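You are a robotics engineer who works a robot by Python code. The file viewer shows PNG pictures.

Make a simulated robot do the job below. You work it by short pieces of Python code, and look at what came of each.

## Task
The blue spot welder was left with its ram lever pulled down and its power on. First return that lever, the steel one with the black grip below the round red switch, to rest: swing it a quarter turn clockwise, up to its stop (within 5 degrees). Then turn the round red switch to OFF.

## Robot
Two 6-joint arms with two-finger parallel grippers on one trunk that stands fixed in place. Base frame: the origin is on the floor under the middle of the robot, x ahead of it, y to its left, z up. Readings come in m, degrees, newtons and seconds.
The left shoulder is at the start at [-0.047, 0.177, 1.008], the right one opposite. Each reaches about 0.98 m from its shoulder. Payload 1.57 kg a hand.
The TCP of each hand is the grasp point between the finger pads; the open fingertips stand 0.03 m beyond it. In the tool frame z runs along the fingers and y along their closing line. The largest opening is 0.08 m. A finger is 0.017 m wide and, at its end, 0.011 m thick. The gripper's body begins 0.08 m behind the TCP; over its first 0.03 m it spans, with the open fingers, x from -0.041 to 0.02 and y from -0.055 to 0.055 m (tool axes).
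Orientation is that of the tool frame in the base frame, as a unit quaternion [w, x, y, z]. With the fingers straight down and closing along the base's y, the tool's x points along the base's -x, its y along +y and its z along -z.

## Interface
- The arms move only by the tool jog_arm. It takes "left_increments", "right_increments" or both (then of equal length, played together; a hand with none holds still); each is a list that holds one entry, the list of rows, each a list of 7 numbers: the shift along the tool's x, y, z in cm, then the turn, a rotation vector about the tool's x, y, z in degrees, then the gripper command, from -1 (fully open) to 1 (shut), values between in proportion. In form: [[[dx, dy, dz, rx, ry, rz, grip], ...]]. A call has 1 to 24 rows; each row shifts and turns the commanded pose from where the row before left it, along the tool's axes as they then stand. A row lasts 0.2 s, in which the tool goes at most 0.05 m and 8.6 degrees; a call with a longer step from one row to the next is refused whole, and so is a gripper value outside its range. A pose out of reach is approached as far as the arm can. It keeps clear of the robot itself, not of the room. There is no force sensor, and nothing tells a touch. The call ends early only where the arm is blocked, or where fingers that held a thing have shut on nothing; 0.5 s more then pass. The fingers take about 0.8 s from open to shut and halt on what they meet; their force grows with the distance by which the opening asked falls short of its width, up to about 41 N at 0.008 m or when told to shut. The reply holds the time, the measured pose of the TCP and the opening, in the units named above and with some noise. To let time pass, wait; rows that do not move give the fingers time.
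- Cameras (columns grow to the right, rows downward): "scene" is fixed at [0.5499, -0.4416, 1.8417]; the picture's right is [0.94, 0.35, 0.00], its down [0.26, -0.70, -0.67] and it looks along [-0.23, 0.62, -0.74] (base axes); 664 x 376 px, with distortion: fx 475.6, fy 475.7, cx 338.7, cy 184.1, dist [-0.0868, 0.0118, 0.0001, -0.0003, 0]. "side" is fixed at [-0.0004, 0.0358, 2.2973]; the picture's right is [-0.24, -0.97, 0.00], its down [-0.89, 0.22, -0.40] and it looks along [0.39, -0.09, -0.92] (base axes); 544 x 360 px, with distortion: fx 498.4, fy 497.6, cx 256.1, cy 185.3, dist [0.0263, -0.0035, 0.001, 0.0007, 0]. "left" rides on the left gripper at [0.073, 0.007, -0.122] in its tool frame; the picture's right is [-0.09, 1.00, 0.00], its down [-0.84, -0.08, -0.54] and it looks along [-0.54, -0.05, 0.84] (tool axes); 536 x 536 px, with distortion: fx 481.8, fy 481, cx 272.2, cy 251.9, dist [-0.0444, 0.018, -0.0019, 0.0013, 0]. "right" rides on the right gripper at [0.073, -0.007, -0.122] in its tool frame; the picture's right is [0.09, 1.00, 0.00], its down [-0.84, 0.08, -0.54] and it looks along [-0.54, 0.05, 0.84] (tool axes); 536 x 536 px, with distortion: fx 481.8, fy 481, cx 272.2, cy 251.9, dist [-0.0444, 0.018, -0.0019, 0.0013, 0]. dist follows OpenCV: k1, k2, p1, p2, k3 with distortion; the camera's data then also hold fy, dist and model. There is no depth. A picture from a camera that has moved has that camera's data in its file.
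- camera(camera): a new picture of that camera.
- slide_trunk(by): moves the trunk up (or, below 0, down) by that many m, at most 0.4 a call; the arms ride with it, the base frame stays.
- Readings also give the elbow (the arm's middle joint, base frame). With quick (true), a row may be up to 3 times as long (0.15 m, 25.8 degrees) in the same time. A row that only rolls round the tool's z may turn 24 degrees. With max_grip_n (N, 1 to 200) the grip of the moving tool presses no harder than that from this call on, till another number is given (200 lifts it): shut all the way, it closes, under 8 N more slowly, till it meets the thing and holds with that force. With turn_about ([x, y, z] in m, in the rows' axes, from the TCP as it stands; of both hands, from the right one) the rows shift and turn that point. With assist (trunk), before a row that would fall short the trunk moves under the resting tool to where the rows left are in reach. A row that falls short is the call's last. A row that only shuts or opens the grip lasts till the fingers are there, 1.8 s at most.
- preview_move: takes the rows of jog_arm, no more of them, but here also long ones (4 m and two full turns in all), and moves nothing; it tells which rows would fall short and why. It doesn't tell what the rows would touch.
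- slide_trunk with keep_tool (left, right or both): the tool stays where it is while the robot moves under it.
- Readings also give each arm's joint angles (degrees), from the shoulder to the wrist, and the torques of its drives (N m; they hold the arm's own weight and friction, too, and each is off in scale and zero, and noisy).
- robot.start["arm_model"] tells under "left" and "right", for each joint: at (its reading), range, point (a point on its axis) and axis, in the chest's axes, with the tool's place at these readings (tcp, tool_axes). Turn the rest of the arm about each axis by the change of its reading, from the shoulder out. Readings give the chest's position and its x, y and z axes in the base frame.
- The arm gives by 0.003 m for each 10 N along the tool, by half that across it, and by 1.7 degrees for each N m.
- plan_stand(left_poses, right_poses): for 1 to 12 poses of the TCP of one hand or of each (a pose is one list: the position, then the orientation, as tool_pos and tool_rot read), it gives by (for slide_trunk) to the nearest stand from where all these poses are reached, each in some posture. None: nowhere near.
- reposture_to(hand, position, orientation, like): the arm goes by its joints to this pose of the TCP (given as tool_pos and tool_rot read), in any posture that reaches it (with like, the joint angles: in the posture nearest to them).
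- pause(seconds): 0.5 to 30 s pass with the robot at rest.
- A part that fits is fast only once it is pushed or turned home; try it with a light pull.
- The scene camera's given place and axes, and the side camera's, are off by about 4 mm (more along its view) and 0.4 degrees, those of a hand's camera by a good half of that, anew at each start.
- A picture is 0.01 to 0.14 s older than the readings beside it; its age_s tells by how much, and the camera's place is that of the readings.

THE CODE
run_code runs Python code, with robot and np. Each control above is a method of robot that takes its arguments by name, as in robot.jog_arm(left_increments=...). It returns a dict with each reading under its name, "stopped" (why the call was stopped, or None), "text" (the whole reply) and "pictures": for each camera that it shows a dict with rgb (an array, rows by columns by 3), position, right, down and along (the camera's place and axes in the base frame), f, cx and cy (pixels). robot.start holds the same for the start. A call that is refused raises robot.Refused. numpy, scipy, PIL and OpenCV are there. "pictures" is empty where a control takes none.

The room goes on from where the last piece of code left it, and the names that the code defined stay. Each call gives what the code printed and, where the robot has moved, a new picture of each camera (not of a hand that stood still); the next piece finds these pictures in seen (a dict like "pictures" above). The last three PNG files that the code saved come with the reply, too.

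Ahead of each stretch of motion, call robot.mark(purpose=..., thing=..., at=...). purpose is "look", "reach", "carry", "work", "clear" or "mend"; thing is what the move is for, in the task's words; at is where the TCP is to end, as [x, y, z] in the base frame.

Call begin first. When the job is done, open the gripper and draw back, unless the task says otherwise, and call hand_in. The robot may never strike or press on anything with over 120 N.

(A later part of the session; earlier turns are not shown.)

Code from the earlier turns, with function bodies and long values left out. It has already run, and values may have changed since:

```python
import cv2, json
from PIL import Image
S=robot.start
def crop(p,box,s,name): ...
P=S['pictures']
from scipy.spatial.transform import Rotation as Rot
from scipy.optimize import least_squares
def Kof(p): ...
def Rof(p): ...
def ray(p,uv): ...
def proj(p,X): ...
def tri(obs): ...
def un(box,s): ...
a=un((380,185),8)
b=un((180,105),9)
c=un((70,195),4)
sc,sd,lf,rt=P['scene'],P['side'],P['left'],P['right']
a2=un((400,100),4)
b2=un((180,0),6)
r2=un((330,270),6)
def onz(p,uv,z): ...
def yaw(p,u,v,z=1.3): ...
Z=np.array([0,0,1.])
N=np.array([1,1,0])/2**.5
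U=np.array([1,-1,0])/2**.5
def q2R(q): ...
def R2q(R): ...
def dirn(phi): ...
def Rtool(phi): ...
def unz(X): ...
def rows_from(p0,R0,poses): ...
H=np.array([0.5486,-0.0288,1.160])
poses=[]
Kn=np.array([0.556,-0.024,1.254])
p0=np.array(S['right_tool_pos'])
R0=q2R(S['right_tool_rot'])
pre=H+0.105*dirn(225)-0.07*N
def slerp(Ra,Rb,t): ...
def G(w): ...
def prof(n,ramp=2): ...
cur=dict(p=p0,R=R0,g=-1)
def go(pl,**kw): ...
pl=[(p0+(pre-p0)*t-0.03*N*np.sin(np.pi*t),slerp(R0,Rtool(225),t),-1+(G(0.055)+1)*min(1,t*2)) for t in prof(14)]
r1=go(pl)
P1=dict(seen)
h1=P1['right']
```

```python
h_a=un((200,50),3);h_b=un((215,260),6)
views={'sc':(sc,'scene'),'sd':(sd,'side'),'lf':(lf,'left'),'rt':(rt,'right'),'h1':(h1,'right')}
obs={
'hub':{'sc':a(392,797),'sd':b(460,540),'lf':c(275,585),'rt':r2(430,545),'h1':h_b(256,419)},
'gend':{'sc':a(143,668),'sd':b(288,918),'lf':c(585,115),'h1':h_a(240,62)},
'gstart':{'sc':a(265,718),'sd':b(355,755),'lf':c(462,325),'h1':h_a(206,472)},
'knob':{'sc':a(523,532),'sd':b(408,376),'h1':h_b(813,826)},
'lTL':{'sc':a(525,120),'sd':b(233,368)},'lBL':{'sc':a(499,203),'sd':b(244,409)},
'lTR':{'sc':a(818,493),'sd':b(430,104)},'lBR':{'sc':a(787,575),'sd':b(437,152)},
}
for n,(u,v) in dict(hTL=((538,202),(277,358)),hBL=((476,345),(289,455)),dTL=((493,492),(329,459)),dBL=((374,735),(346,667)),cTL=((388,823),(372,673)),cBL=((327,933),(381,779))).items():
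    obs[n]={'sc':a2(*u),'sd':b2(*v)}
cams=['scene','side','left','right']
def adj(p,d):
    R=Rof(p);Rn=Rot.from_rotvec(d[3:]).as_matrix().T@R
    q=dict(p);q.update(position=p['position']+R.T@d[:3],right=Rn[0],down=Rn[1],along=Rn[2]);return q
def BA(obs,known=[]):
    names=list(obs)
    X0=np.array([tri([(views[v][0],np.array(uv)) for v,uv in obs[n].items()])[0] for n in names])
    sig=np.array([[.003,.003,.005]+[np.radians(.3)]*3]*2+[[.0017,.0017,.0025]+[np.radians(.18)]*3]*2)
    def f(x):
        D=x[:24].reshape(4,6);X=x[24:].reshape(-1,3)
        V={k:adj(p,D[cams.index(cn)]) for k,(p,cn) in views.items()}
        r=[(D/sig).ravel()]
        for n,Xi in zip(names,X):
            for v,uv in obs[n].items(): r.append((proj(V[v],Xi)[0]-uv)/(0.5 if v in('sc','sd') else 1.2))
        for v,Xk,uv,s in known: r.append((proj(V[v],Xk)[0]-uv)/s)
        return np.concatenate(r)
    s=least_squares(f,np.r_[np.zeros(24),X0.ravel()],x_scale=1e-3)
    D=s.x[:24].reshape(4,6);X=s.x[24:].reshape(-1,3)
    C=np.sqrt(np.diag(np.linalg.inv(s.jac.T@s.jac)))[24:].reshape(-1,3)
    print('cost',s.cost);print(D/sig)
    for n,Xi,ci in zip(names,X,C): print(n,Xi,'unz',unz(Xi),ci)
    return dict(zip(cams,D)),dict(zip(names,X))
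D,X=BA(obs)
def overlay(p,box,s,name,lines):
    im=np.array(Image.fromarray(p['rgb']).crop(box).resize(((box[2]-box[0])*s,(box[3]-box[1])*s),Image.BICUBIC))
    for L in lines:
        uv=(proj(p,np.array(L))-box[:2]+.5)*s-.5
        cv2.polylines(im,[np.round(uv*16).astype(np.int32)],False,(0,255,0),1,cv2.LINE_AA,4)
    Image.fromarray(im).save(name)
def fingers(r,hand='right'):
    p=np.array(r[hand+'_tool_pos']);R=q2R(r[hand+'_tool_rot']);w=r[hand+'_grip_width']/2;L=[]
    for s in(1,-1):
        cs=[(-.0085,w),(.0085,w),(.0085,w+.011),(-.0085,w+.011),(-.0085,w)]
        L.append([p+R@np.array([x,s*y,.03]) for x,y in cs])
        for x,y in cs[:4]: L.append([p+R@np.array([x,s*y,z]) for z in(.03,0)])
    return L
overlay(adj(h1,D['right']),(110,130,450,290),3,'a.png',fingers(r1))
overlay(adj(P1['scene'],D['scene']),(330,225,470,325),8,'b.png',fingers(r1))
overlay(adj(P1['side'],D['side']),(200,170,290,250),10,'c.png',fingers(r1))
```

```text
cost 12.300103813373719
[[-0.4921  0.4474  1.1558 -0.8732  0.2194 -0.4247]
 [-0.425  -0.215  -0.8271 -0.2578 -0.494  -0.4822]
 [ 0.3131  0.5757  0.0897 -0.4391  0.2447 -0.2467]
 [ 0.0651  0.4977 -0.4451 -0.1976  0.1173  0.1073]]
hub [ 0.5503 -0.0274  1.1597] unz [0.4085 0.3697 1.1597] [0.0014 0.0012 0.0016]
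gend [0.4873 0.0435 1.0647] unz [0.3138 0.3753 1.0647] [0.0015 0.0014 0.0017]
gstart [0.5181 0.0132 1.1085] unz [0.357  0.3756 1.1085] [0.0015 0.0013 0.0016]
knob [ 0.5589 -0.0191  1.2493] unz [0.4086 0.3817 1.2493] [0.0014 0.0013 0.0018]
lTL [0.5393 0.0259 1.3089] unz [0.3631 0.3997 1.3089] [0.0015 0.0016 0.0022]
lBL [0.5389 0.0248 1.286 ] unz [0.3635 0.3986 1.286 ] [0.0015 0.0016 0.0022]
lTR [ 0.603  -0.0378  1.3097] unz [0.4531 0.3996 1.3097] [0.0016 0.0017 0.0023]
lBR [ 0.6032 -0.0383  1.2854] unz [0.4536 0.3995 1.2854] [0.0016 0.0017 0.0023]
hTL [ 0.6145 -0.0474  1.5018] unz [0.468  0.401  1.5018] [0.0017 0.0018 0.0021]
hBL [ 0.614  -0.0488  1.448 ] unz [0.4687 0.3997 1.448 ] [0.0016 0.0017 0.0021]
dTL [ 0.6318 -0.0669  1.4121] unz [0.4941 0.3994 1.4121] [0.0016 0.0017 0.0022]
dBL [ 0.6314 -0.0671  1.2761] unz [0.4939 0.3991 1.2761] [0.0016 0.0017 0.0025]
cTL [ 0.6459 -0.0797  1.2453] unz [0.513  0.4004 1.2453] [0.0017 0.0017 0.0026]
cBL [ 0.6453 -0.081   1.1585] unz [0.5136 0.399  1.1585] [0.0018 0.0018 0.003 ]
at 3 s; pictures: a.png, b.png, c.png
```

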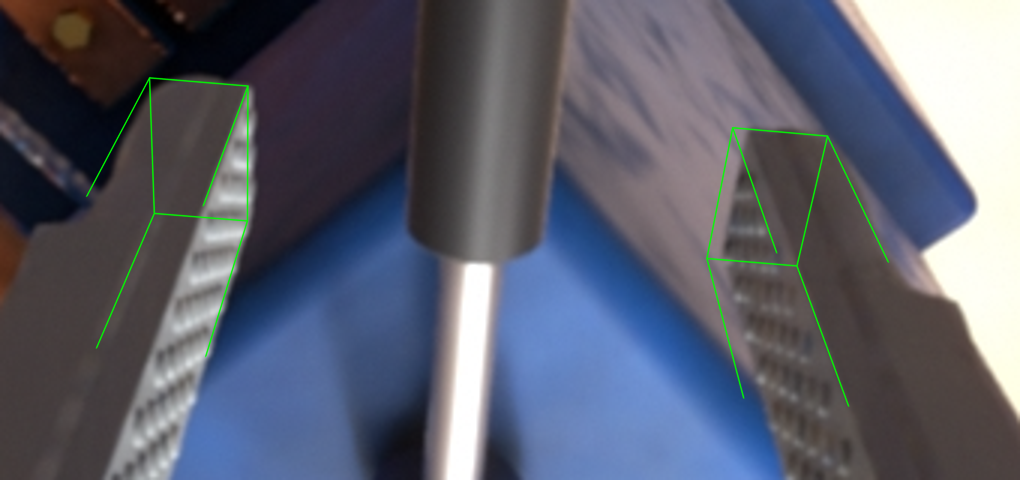

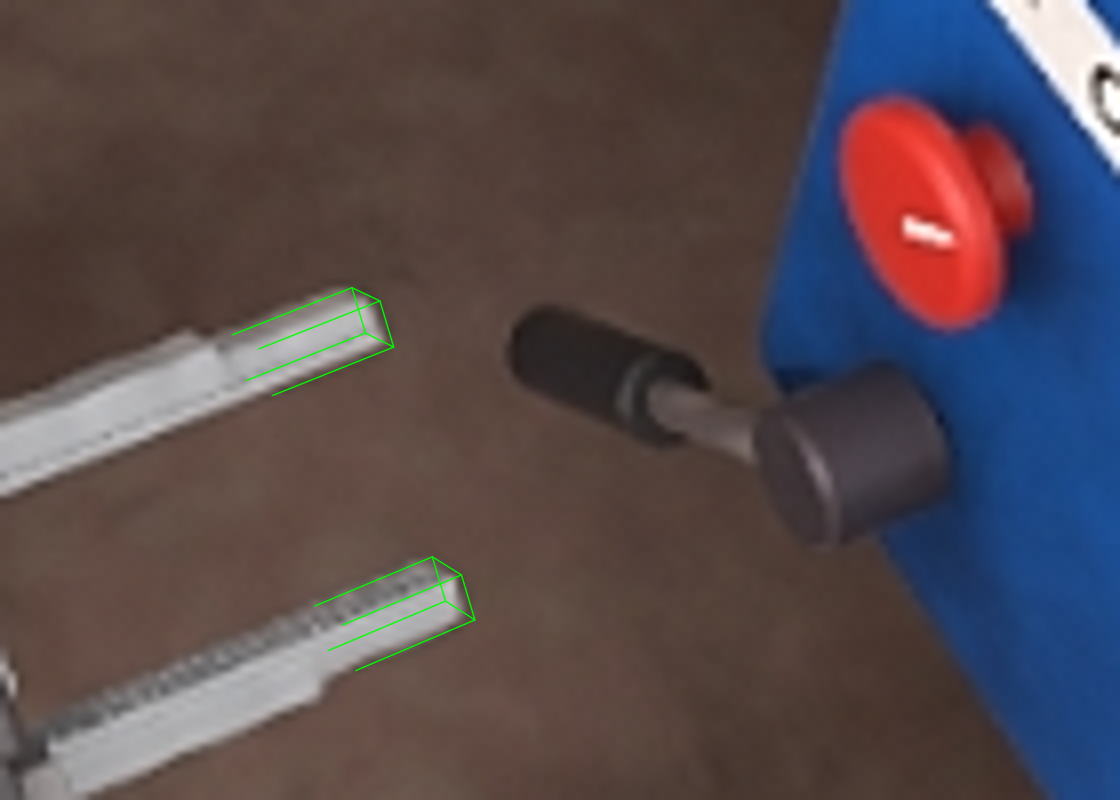

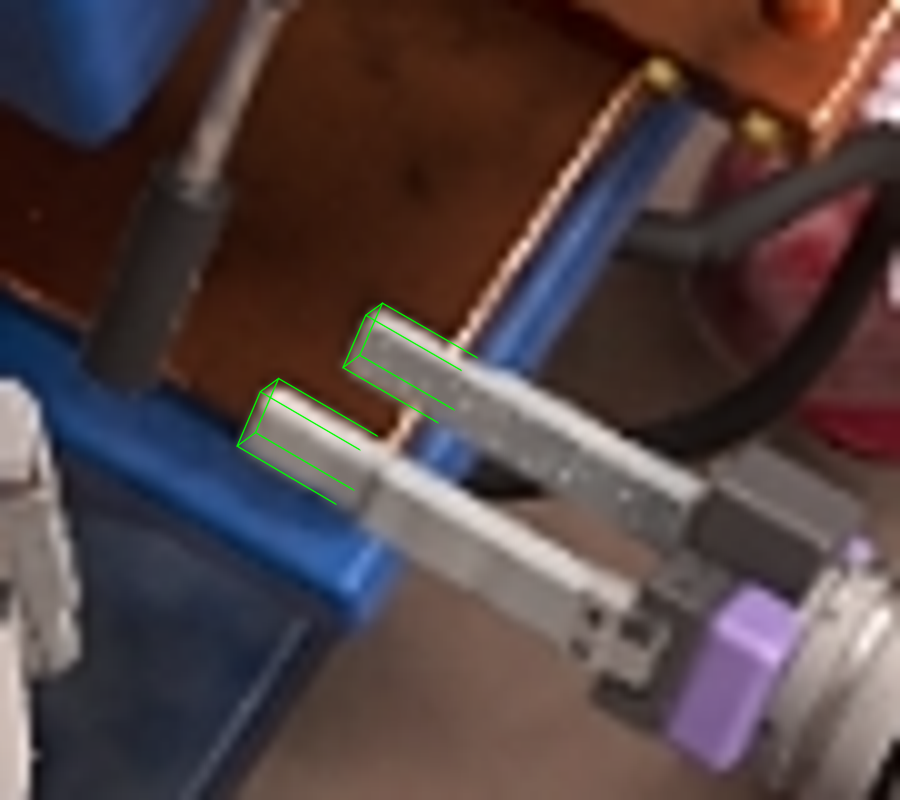

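```python
def W(u,n,z): return u*U+n*N+z*Z
Hc=W(0.4085,0.362,1.1602); RL=0.107
tg=Hc+RL*dirn(225)
robot.mark(purpose='reach',thing='ram lever (black grip)',at=[float(v) for v in tg])
pa=cur['p'].copy()
pl=[(pa+(tg-pa)*t,Rtool(225),cur['g']) for t in prof(5)]+[(tg,Rtool(225),1.0)]
r2_=go(pl,max_grip_n=25)
```

```text
time: 6.3
left_tool_pos: [0.3327, 0.1135, 1.3592]
left_tool_rot: [-0.001, 0.001, 1.0, 0.0]
left_grip_width: 0.0799
left_joint angles: [-11.7, 9.0, 0.0, 29.3, -1.5, 82.8, 11.9]
left_joint torques: [-1.84, -8.3, -0.45, -7.62, 0.09, 0.03, -0.06]
left_elbow: [0.0481, 0.165, 1.3387]
right_tool_pos: [0.4902, 0.0199, 1.0843]
right_tool_rot: [0.5, 0.001, 0.705, 0.502]
right_grip_width: 0.022
right_joint angles: [-6.5, 6.8, 0.0, 133.3, 98.7, 39.0, -56.8]
right_joint torques: [-0.78, -12.19, 0.04, -7.23, 0.49, 0.13, -0.05]
right_elbow: [0.0367, -0.1751, 1.3416]
right joints allow a turn about the tool's z of: [230.0, -110.0]
trunk travel left (down, up): [-0.289, 0.039]
chest position: [-0.0764, 0.0004, 1.012]
chest axes: [[0.9918, 0.0, -0.1278], [0.0, 1.0, 0.0], [0.1278, 0.0, 0.9918]]
err mm [-1.1258 -0.7195 -0.2396] deg [-0.2256 -0.1781  0.1957]
at 6 s; pictures: scene, right, side
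```

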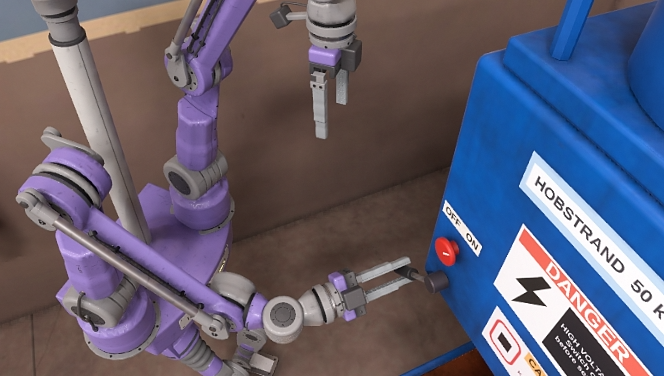

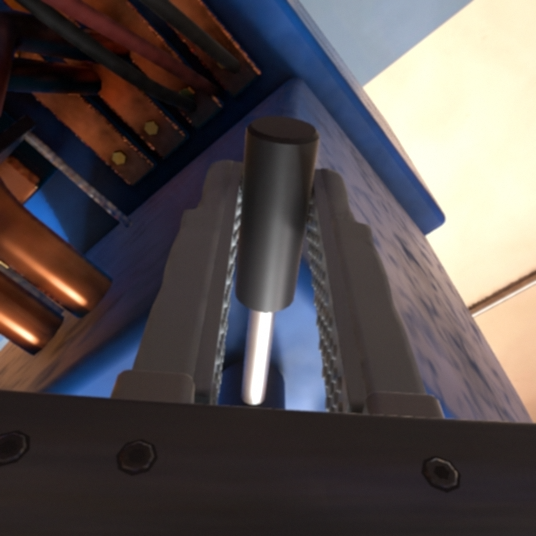

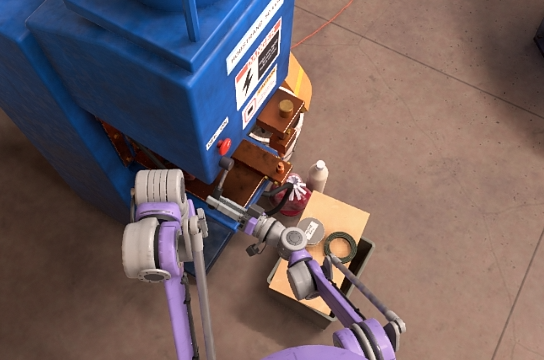

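```python
P2=dict(seen)
end=316.0
robot.mark(purpose='work',thing='ram lever (black grip)',at=[float(v) for v in Hc+RL*dirn(end)])
pl=[(Hc+RL*dirn(f),Rtool(f),1.0) for f in 225+(end-225)*prof(18,3)]
r3=go(pl)
d=unz(np.array(r3['right_tool_pos'])-Hc);print(d,np.degrees(np.arctan2(d[0],d[2]))%360,np.hypot(d[0],d[2]))
```

```text
time: 10.3
left_tool_pos: [0.3305, 0.1143, 1.3582]
left_tool_rot: [-0.001, 0.001, 1.0, 0.0]
left_grip_width: 0.0799
left_joint angles: [-11.7, 9.0, 0.0, 29.3, -1.5, 82.8, 11.9]
left_joint torques: [-1.59, -7.58, -0.32, -7.5, 0.13, -0.07, -0.09]
left_elbow: [0.0481, 0.165, 1.3387]
right_tool_pos: [0.4903, 0.0195, 1.2357]
right_tool_rot: [-0.004, 0.503, 0.498, 0.706]
right_grip_width: 0.022
right_joint angles: [-6.5, -9.6, 0.0, 101.3, 98.1, 39.1, 34.2]
right_joint torques: [0.81, -10.05, 0.15, -11.11, 1.36, -0.31, 0.43]
right_elbow: [-0.061, -0.1806, 1.3511]
right joints allow a turn about the tool's z of: [130.0, -200.0]
trunk travel left (down, up): [-0.289, 0.039]
chest position: [-0.0764, 0.0009, 1.0119]
chest axes: [[0.9918, -0.0001, -0.1279], [0.0, 1.0, -0.0005], [0.1279, 0.0005, 0.9918]]
err mm [-1.9676 -0.1777 -1.4694] deg [ 0.1299 -0.0785 -0.3892]
[-0.0756 -0.0015  0.0755] 314.96430633574937 0.10683970282621574
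at 10 s; pictures: scene, right, side
```

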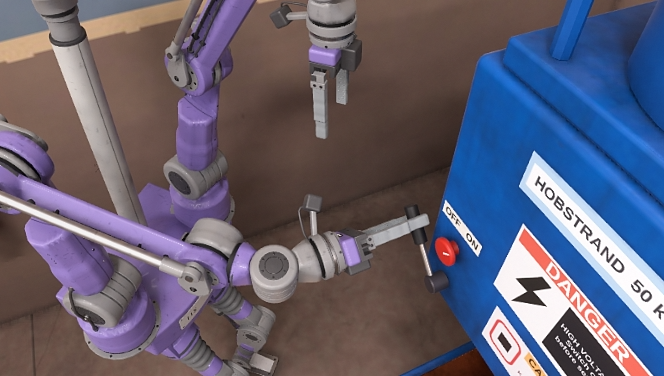

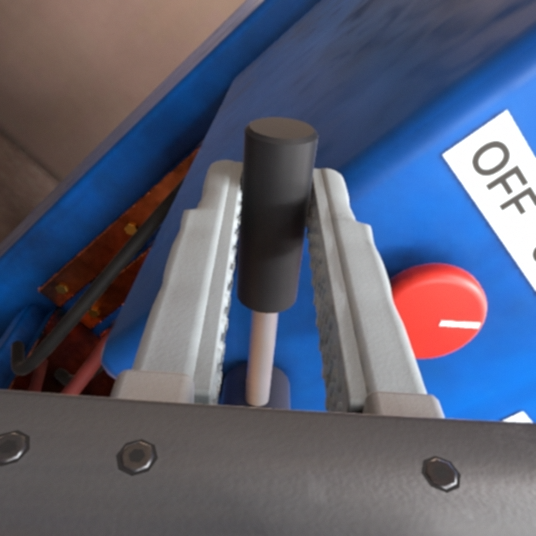

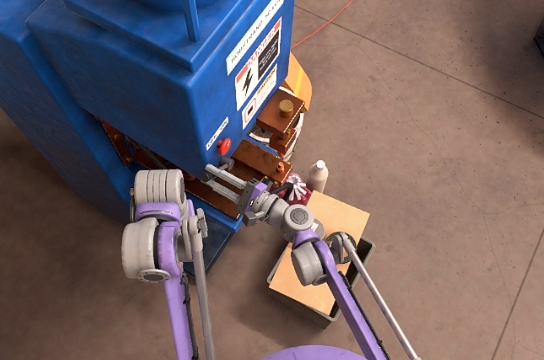

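```python
P3=dict(seen);h3=P3['right'];h2=P2['right']
crop(h3,(370,90,536,380),4,'a.png')
crop(P3['scene'],(380,185,510,315),8,'b.png')
crop(h3,(220,100,340,420),4,'c.png')
```

```text
at 10 s; pictures: a.png, b.png, c.png
```

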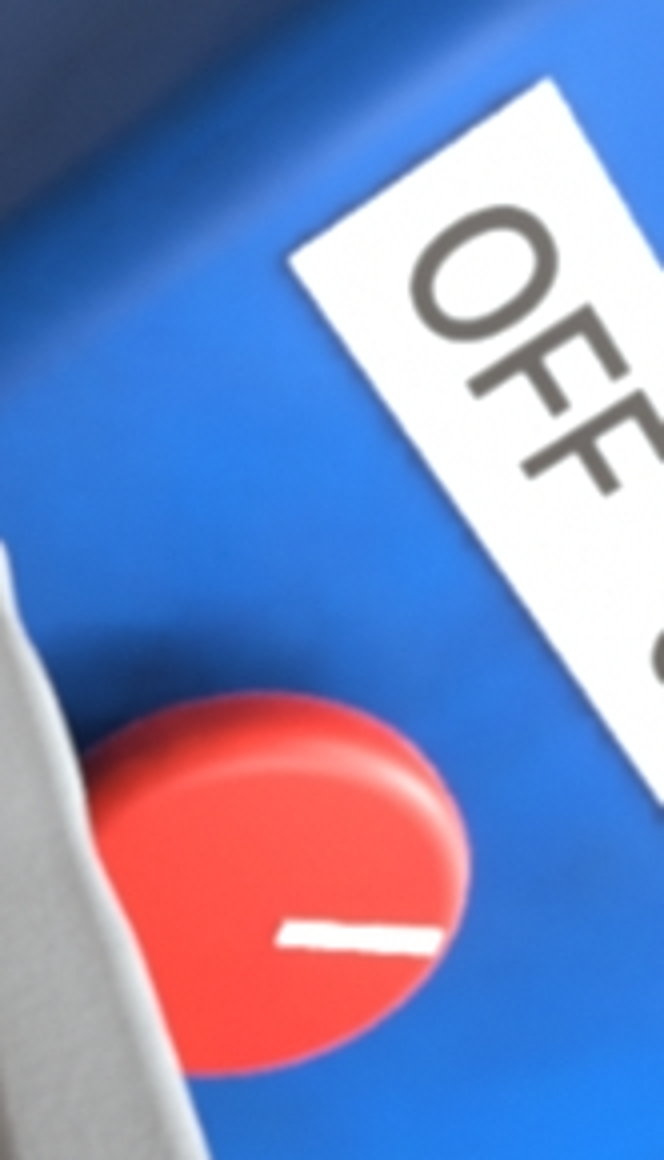

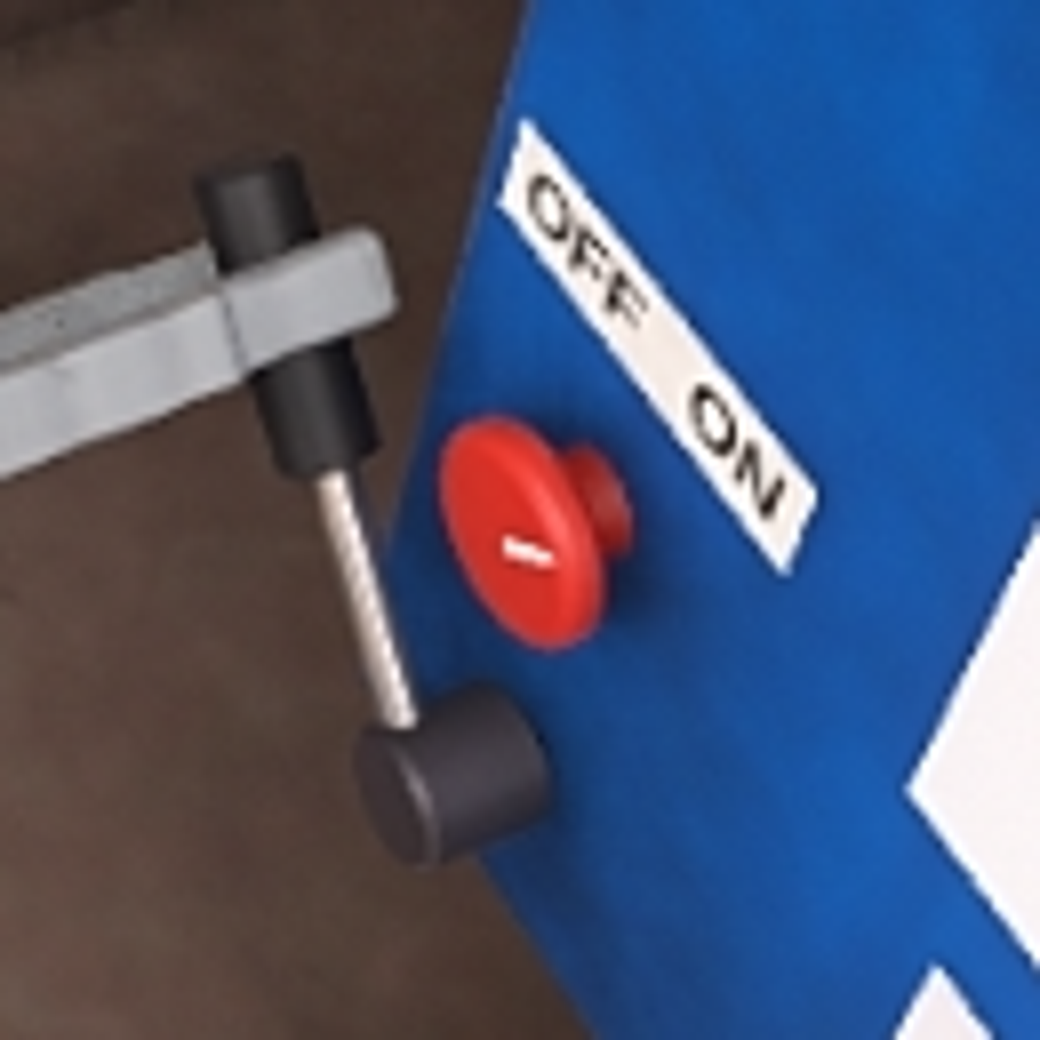

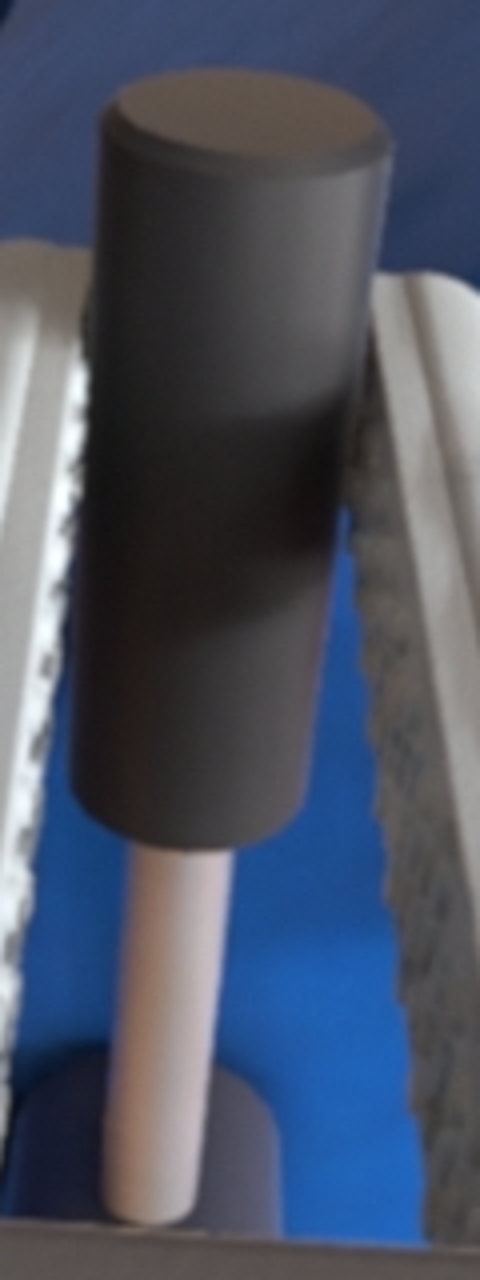

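```python
k3=un((370,90),4);l3=un((220,100),4)
views['h3']=(h3,'right')
obs['lTL']['h3']=k3(550,76);obs['lBL']['h3']=k3(287,260)
obs['m_in']={'h3':k3(280,933),'sc':a(504,547)}
obs['m_out']={'h3':k3(438,942),'sc':a(553,558)}
obs['gend2']={'h3':l3(247,110),'sc':a(247,172)}
D,X=BA(obs)
def onn(p,uv,n):
    o,d=ray(p,uv);return unz(o+d*(n-o@N)/(d@N))
def ang(d): return np.degrees(np.arctan2(d[0],d[2]))
H3=adj(h3,D['right']);H1=adj(h1,D['right']);SC=adj(sc,D['scene']);SD=adj(sd,D['side']);LF=adj(lf,D['left'])
print('mark',ang(onn(H3,k3(438,942),.375)-onn(H3,k3(280,933),.375)))
print('lever',ang(unz(X['gend']-X['hub'])),ang(unz(X['gend2']-X['hub'])))
def circ(u,n,z,r): return [W(u,n,z)+r*dirn(f) for f in range(0,361,10)]
L=[circ(.4086,.3785,1.2495,.0225),circ(.4086,.383,1.2495,.0225),circ(.4086,.3995,1.2495,.011)]
overlay(H3,(370,240,510,380),6,'a.png',L);overlay(SC,(420,225,475,280),14,'b.png',L);overlay(H1,(300,350,400,430),8,'c.png',L)
```

```text
cost 16.04210232119235
[[-0.5896  0.5237  0.7948 -0.8921  0.4259 -0.2321]
 [-0.2146 -0.5033 -0.9465 -0.1631 -0.4256 -0.2754]
 [ 0.0163  0.9513  0.0541 -0.7681 -0.0167 -0.2958]
 [-0.3904  1.039   0.1208 -0.4878  0.0386 -0.2498]]
hub [ 0.5513 -0.0285  1.1602] unz [0.4099 0.3697 1.1602] [0.001  0.0009 0.0008]
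gend [0.4884 0.0423 1.0653] unz [0.3155 0.3753 1.0653] [0.0011 0.0011 0.0008]
gstart [0.5191 0.0121 1.1091] unz [0.3585 0.3756 1.1091] [0.0011 0.001  0.0008]
knob [ 0.5599 -0.0201  1.2498] unz [0.4101 0.3817 1.2498] [0.0011 0.001  0.0011]
lTL [0.5402 0.0235 1.3113] unz [0.3654 0.3986 1.3113] [0.0012 0.0008 0.001 ]
lBL [0.5401 0.0234 1.2863] unz [0.3654 0.3984 1.2863] [0.0012 0.0008 0.001 ]
lTR [ 0.6038 -0.0393  1.3108] unz [0.4547 0.3992 1.3108] [0.0013 0.0013 0.0018]
lBR [ 0.6041 -0.0397  1.2865] unz [0.4553 0.3991 1.2865] [0.0013 0.0014 0.0019]
hTL [ 0.6153 -0.0488  1.503 ] unz [0.4696 0.4006 1.503 ] [0.0015 0.0015 0.0016]
hBL [ 0.6149 -0.0502  1.4491] unz [0.4703 0.3993 1.4491] [0.0014 0.0014 0.0016]
dTL [ 0.6326 -0.0684  1.4132] unz [0.4957 0.399  1.4132] [0.0015 0.0014 0.0017]
dBL [ 0.6323 -0.0685  1.2773] unz [0.4955 0.3986 1.2773] [0.0014 0.0014 0.002 ]
cTL [ 0.6467 -0.0812  1.2464] unz [0.5147 0.3999 1.2464] [0.0015 0.0014 0.0022]
cBL [ 0.6462 -0.0826  1.1596] unz [0.5153 0.3985 1.1596] [0.0015 0.0014 0.0026]
m_in [ 0.5574 -0.0258  1.2515] unz [0.4124 0.3759 1.2515] [0.0013 0.0008 0.0011]
m_out [ 0.5661 -0.0333  1.2624] unz [0.4238 0.3767 1.2624] [0.0013 0.0008 0.0011]
gend2 [0.49   0.0428 1.2539] unz [0.3162 0.3768 1.2539] [0.0013 0.0011 0.0011]
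mark 44.856635154974555
lever -135.13592894544684 -44.98269941098825
at 10 s; pictures: a.png, b.png, c.png
```

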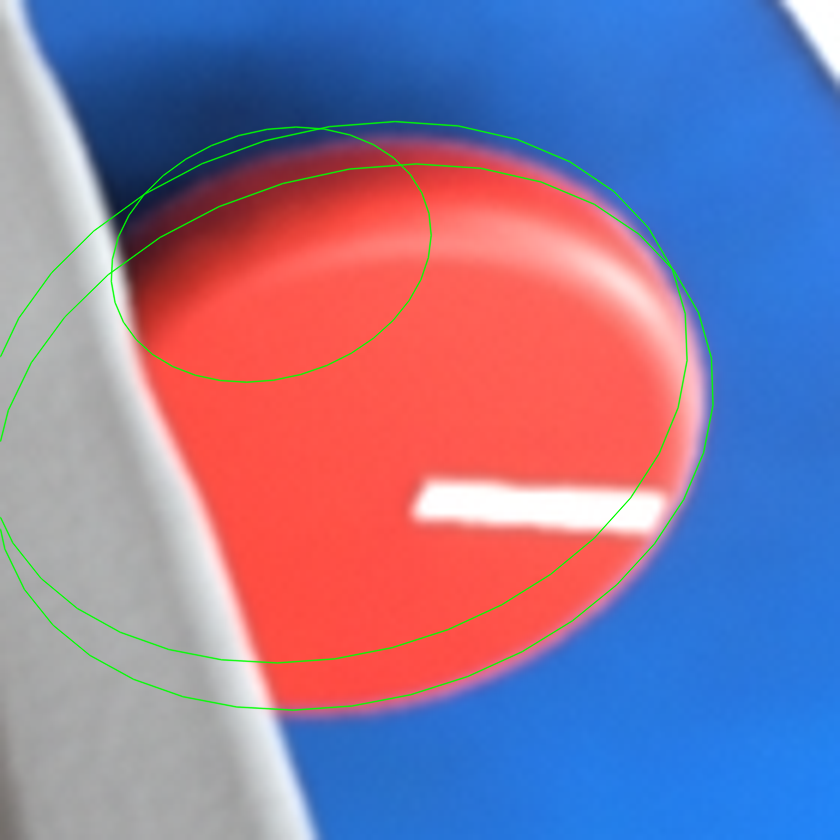

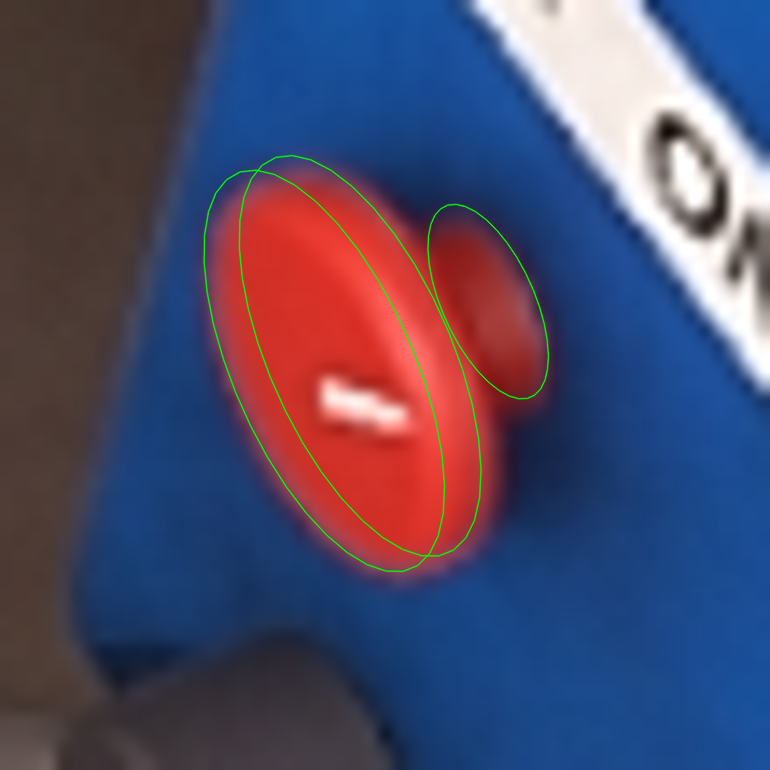

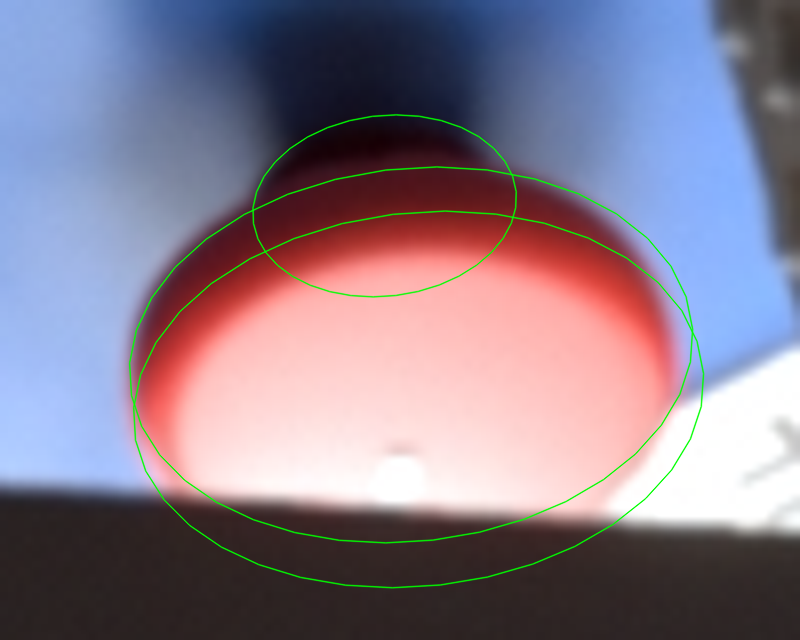

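```python
pb=Hc+RL*dirn(316)-0.042*N
robot.mark(purpose='clear',thing='ram lever (black grip)',at=[float(v) for v in pb])
pa=cur['p'].copy();g=G(0.062)
pl=[(pa,cur['R'],g)]+[(pa+(pb-pa)*t,Rtool(316),g) for t in prof(3,1)]
r4=go(pl)
```

```text
time: 12.0
left_tool_pos: [0.3312, 0.1151, 1.3593]
left_tool_rot: [-0.001, 0.001, 1.0, 0.0]
left_grip_width: 0.0799
left_joint angles: [-11.7, 9.0, 0.0, 29.3, -1.5, 82.8, 11.9]
left_joint torques: [-1.96, -9.01, -0.3, -7.32, 0.1, -0.02, -0.07]
left_elbow: [0.0481, 0.165, 1.3387]
right_tool_pos: [0.4613, -0.0113, 1.2371]
right_tool_rot: [-0.007, 0.504, 0.495, 0.708]
right_grip_width: 0.062
right_joint angles: [-1.6, -15.1, 0.0, 100.8, 97.6, 44.0, 35.4]
right_joint torques: [-1.01, -8.66, 0.08, -9.57, 0.7, 0.07, -0.01]
right_elbow: [-0.0922, -0.1764, 1.3475]
right joints allow a turn about the tool's z of: [130.0, -200.0]
trunk travel left (down, up): [-0.289, 0.039]
chest position: [-0.0762, 0.0004, 1.012]
chest axes: [[0.9918, 0.0, -0.1279], [0.0, 1.0, 0.0], [0.1279, 0.0, 0.9918]]
err mm [-1.2691 -1.2792 -0.0694] deg [-0.0541  0.1286  0.0827]
at 12 s; pictures: scene, right, side
```

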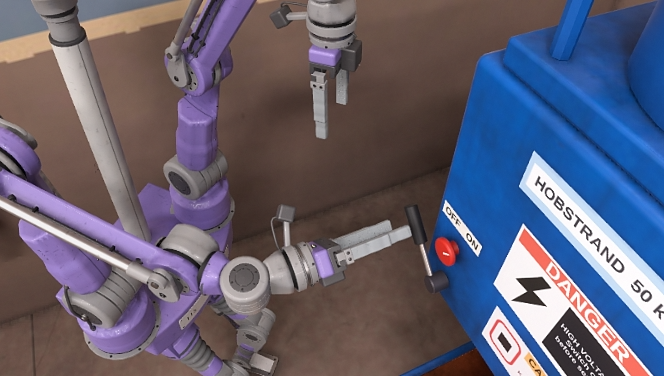

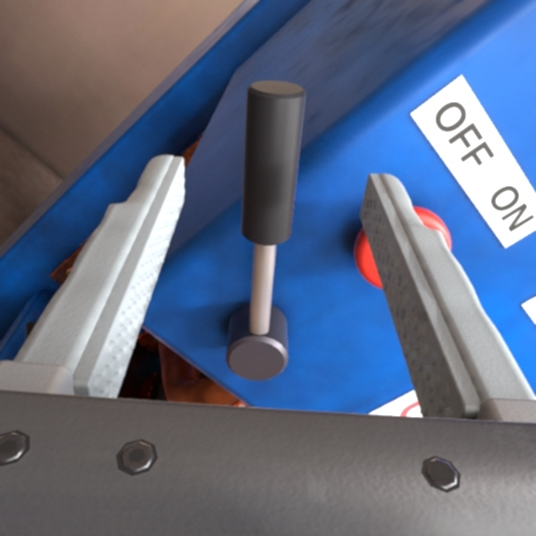

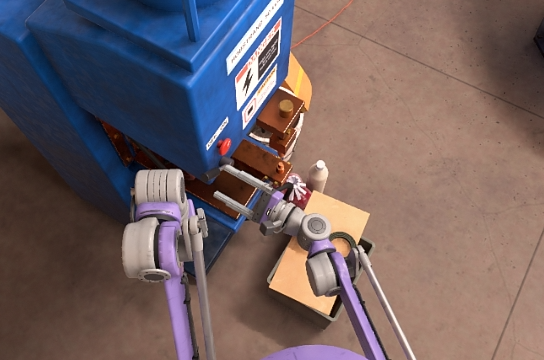

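```python
P4=dict(seen);H4=adj(P4['right'],D['right'])
print('hub',onn(H4,(256.5,359),.3697),'gend',onn(H4,(277,89),.376))
Kc=W(0.4097,0.3645,1.2498)
robot.mark(purpose='reach',thing='round red switch',at=[float(v) for v in Kc])
pa=cur['p'].copy();d=Kc-pa;dn=(d@N)*N;dl=d-dn
lat=[.12,.36,.64,.86,.97,1,1,1,1];inn=[0,0,0,.04,.18,.42,.70,.90,1]
pl=[(pa+dl*s+dn*t,Rtool(316-s),cur['g']) for s,t in zip(lat,inn)]+[(Kc,Rtool(315),1.0)]
r5=go(pl,max_grip_n=25)
print(unz(np.array(r5['right_tool_pos'])))
crop(robot.camera(camera='scene')['pictures']['scene'],(380,185,510,315),8,'b.png')
```

```text
hub [0.4099 0.3697 1.1613] gend [0.3163 0.376  1.2548]
time: 15.1
left_tool_pos: [0.3311, 0.115, 1.3593]
left_tool_rot: [-0.001, 0.001, 1.0, 0.0]
left_grip_width: 0.0799
left_joint angles: [-11.7, 9.0, 0.0, 29.3, -1.5, 82.8, 11.9]
left_joint torques: [-1.7, -8.39, -0.17, -7.26, 0.16, -0.01, -0.04]
left_elbow: [0.0481, 0.165, 1.3387]
right_tool_pos: [0.5455, -0.0333, 1.2498]
right_tool_rot: [0.001, 0.5, 0.5, 0.707]
right_grip_width: 0.0438
right_joint angles: [1.6, -1.6, 0.0, 98.6, 97.2, 47.0, 34.9]
right_joint torques: [-0.99, -12.66, -0.18, -9.92, 0.81, -0.02, -0.05]
right_elbow: [-0.015, -0.1762, 1.3522]
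right joints allow a turn about the tool's z of: [130.0, -200.0]
trunk travel left (down, up): [-0.289, 0.039]
chest position: [-0.0764, 0.0004, 1.012]
chest axes: [[0.9918, 0.0, -0.1278], [0.0, 1.0, 0.0], [0.1278, 0.0, 0.9918]]
err mm [-1.9421 -1.3388  0.    ] deg [-0.0512 -0.0634 -0.081 ]
[0.4093 0.3622 1.2498]
at 15 s; pictures: scene, right, side, b.png
```

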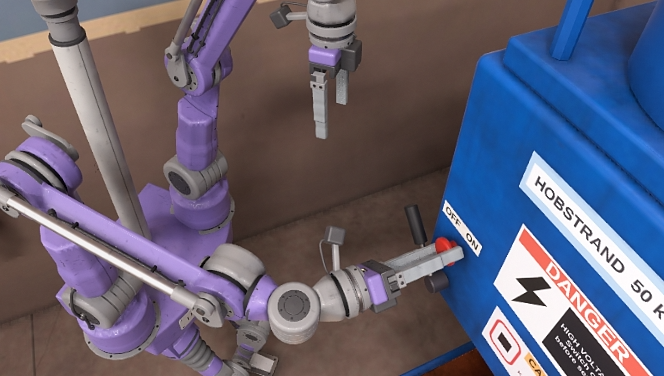

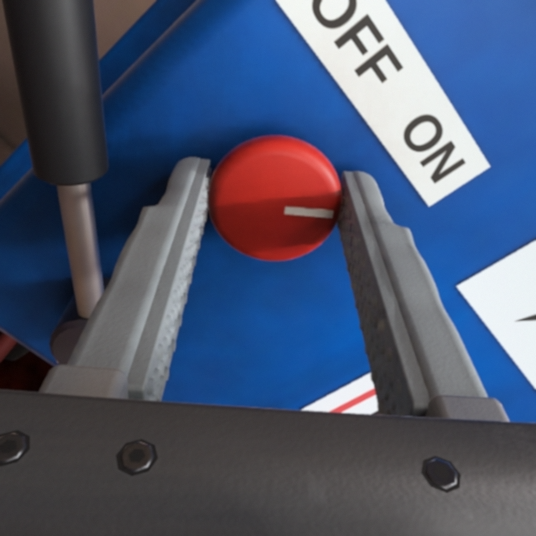

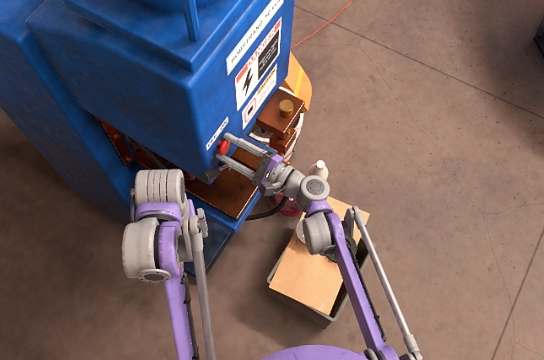

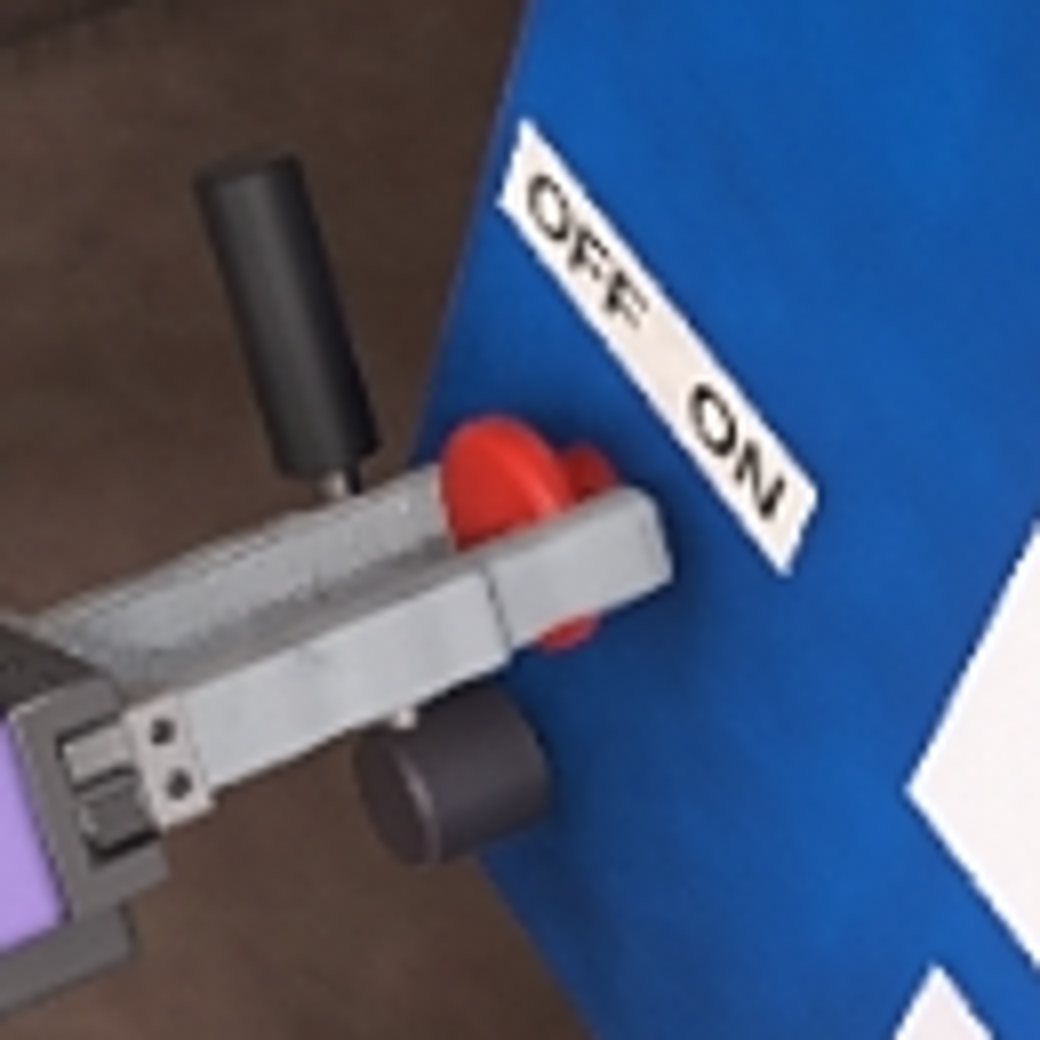

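```python
P5=dict(seen)
robot.mark(purpose='work',thing='round red switch',at=[float(v) for v in Kc])
pl=[(Kc,Rtool(f),1.0) for f in 315-92*prof(12,2)]
r6=go(pl)
h6=robot.camera(camera='right')['pictures']['right']
crop(h6,(190,110,370,290),5,'a.png')
crop(robot.camera(camera='scene')['pictures']['scene'],(380,185,510,315),8,'b.png')
```

```text
time: 18.1
left_tool_pos: [0.3312, 0.1146, 1.3593]
left_tool_rot: [-0.001, 0.001, 1.0, 0.0]
left_grip_width: 0.0799
left_joint angles: [-11.7, 9.0, 0.0, 29.3, -1.5, 82.8, 11.9]
left_joint torques: [-1.38, -8.49, -0.07, -7.57, 0.06, 0.03, -0.11]
left_elbow: [0.0481, 0.165, 1.3387]
right_tool_pos: [0.5455, -0.0332, 1.2495]
right_tool_rot: [0.503, -0.007, 0.708, 0.496]
right_grip_width: 0.0438
right_joint angles: [1.7, -1.5, 0.0, 98.5, 96.9, 47.3, -56.0]
right_joint torques: [-1.32, -13.32, 0.22, -10.09, 0.32, 0.54, -0.56]
right_elbow: [-0.0107, -0.1747, 1.3507]
right joints allow a turn about the tool's z of: [230.0, -110.0]
trunk travel left (down, up): [-0.289, 0.039]
chest position: [-0.0762, 0.0001, 1.012]
chest axes: [[0.9918, 0.0, -0.1279], [0.0, 1.0, 0.0003], [0.1279, -0.0003, 0.9918]]
err mm [-1.9421 -1.2388 -0.3   ] deg [-0.0294  0.2086  1.0319]
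at 18 s; pictures: scene, right, side, a.png, b.png
```

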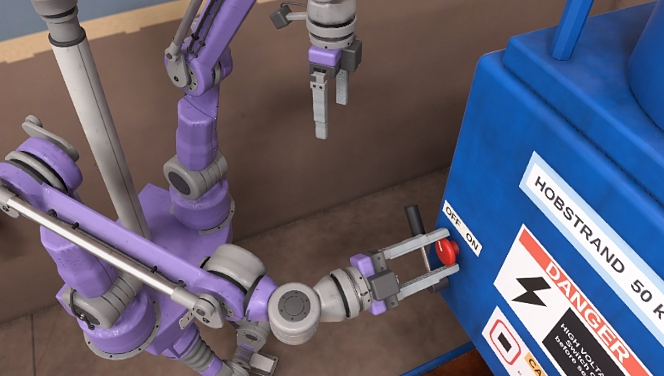

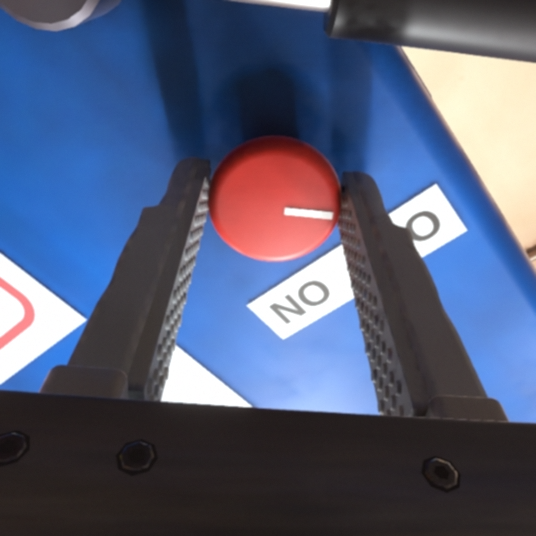

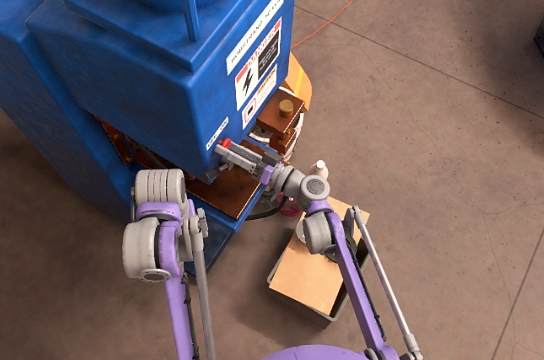

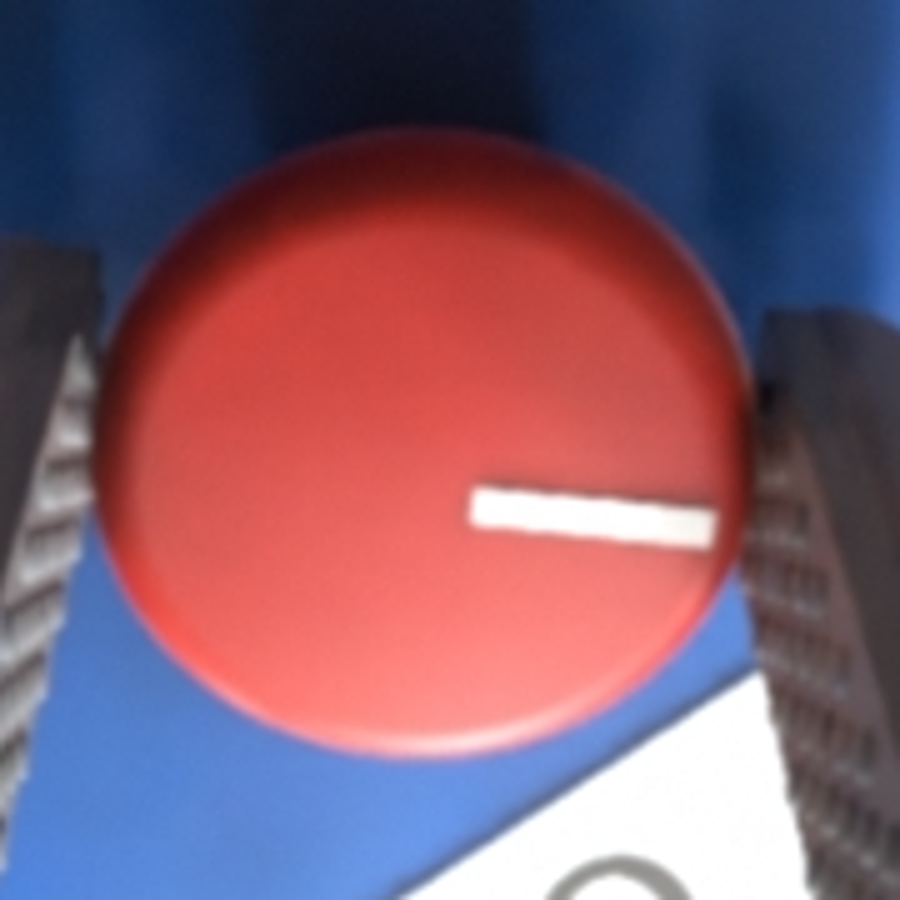

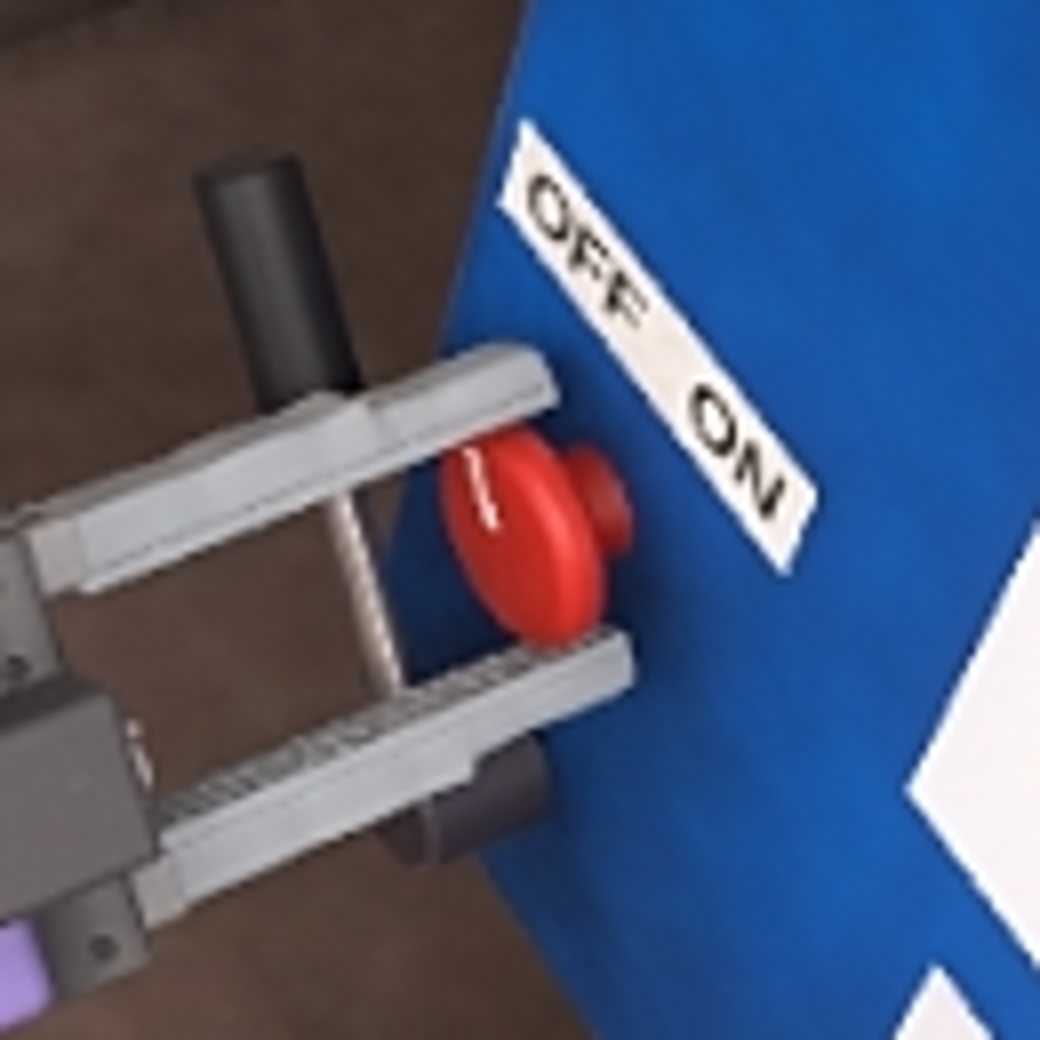

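```python
pb=Kc-0.12*N
robot.mark(purpose='clear',thing='round red switch',at=[float(v) for v in pb])
Rr=cur['R']
pl=[(Kc,Rr,-1.0)]+[(Kc+(pb-Kc)*t,Rr,-1.0) for t in prof(6,2)]
r7=go(pl)
h7=robot.camera(camera='right')['pictures']['right'];s7=robot.camera(camera='scene')['pictures']['scene']
H7=adj(h7,D['right'])
L=[[W(.4099,.376,1.1605),W(.4099,.376,1.1605)+.134*dirn(315)],[W(.4099,.376,1.2498),W(.4099,.376,1.2498)+.03*dirn(315)]]
overlay(H7,(130,0,450,220),3,'a.png',L);overlay(adj(s7,D['scene']),(380,185,510,315),8,'b.png',L)
```

```text
time: 20.6
left_tool_pos: [0.3309, 0.1151, 1.3594]
left_tool_rot: [-0.001, 0.001, 1.0, 0.0]
left_grip_width: 0.0799
left_joint angles: [-11.7, 9.0, 0.0, 29.3, -1.5, 82.8, 11.9]
left_joint torques: [-1.69, -8.63, -0.23, -6.95, 0.06, -0.1, -0.05]
left_elbow: [0.0481, 0.165, 1.3387]
right_tool_pos: [0.4627, -0.1169, 1.2489]
right_tool_rot: [0.507, -0.011, 0.706, 0.494]
right_grip_width: 0.0797
right_joint angles: [16.7, -13.1, 0.0, 99.1, 96.0, 62.3, -54.8]
right_joint torques: [-0.58, -8.32, 0.08, -9.08, 0.83, 0.22, -0.01]
right_elbow: [-0.0768, -0.154, 1.3477]
right joints allow a turn about the tool's z of: [220.0, -110.0]
trunk travel left (down, up): [-0.289, 0.039]
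chest position: [-0.0765, 0.0004, 1.012]
chest axes: [[0.9918, 0.0, -0.1277], [0.0, 1.0, 0.0], [0.1277, 0.0, 0.9918]]
err mm [ 0.1107 -0.086  -0.9   ] deg [-0.2075 -0.004   0.3635]
at 21 s; pictures: scene, right, side, a.png, b.png
```

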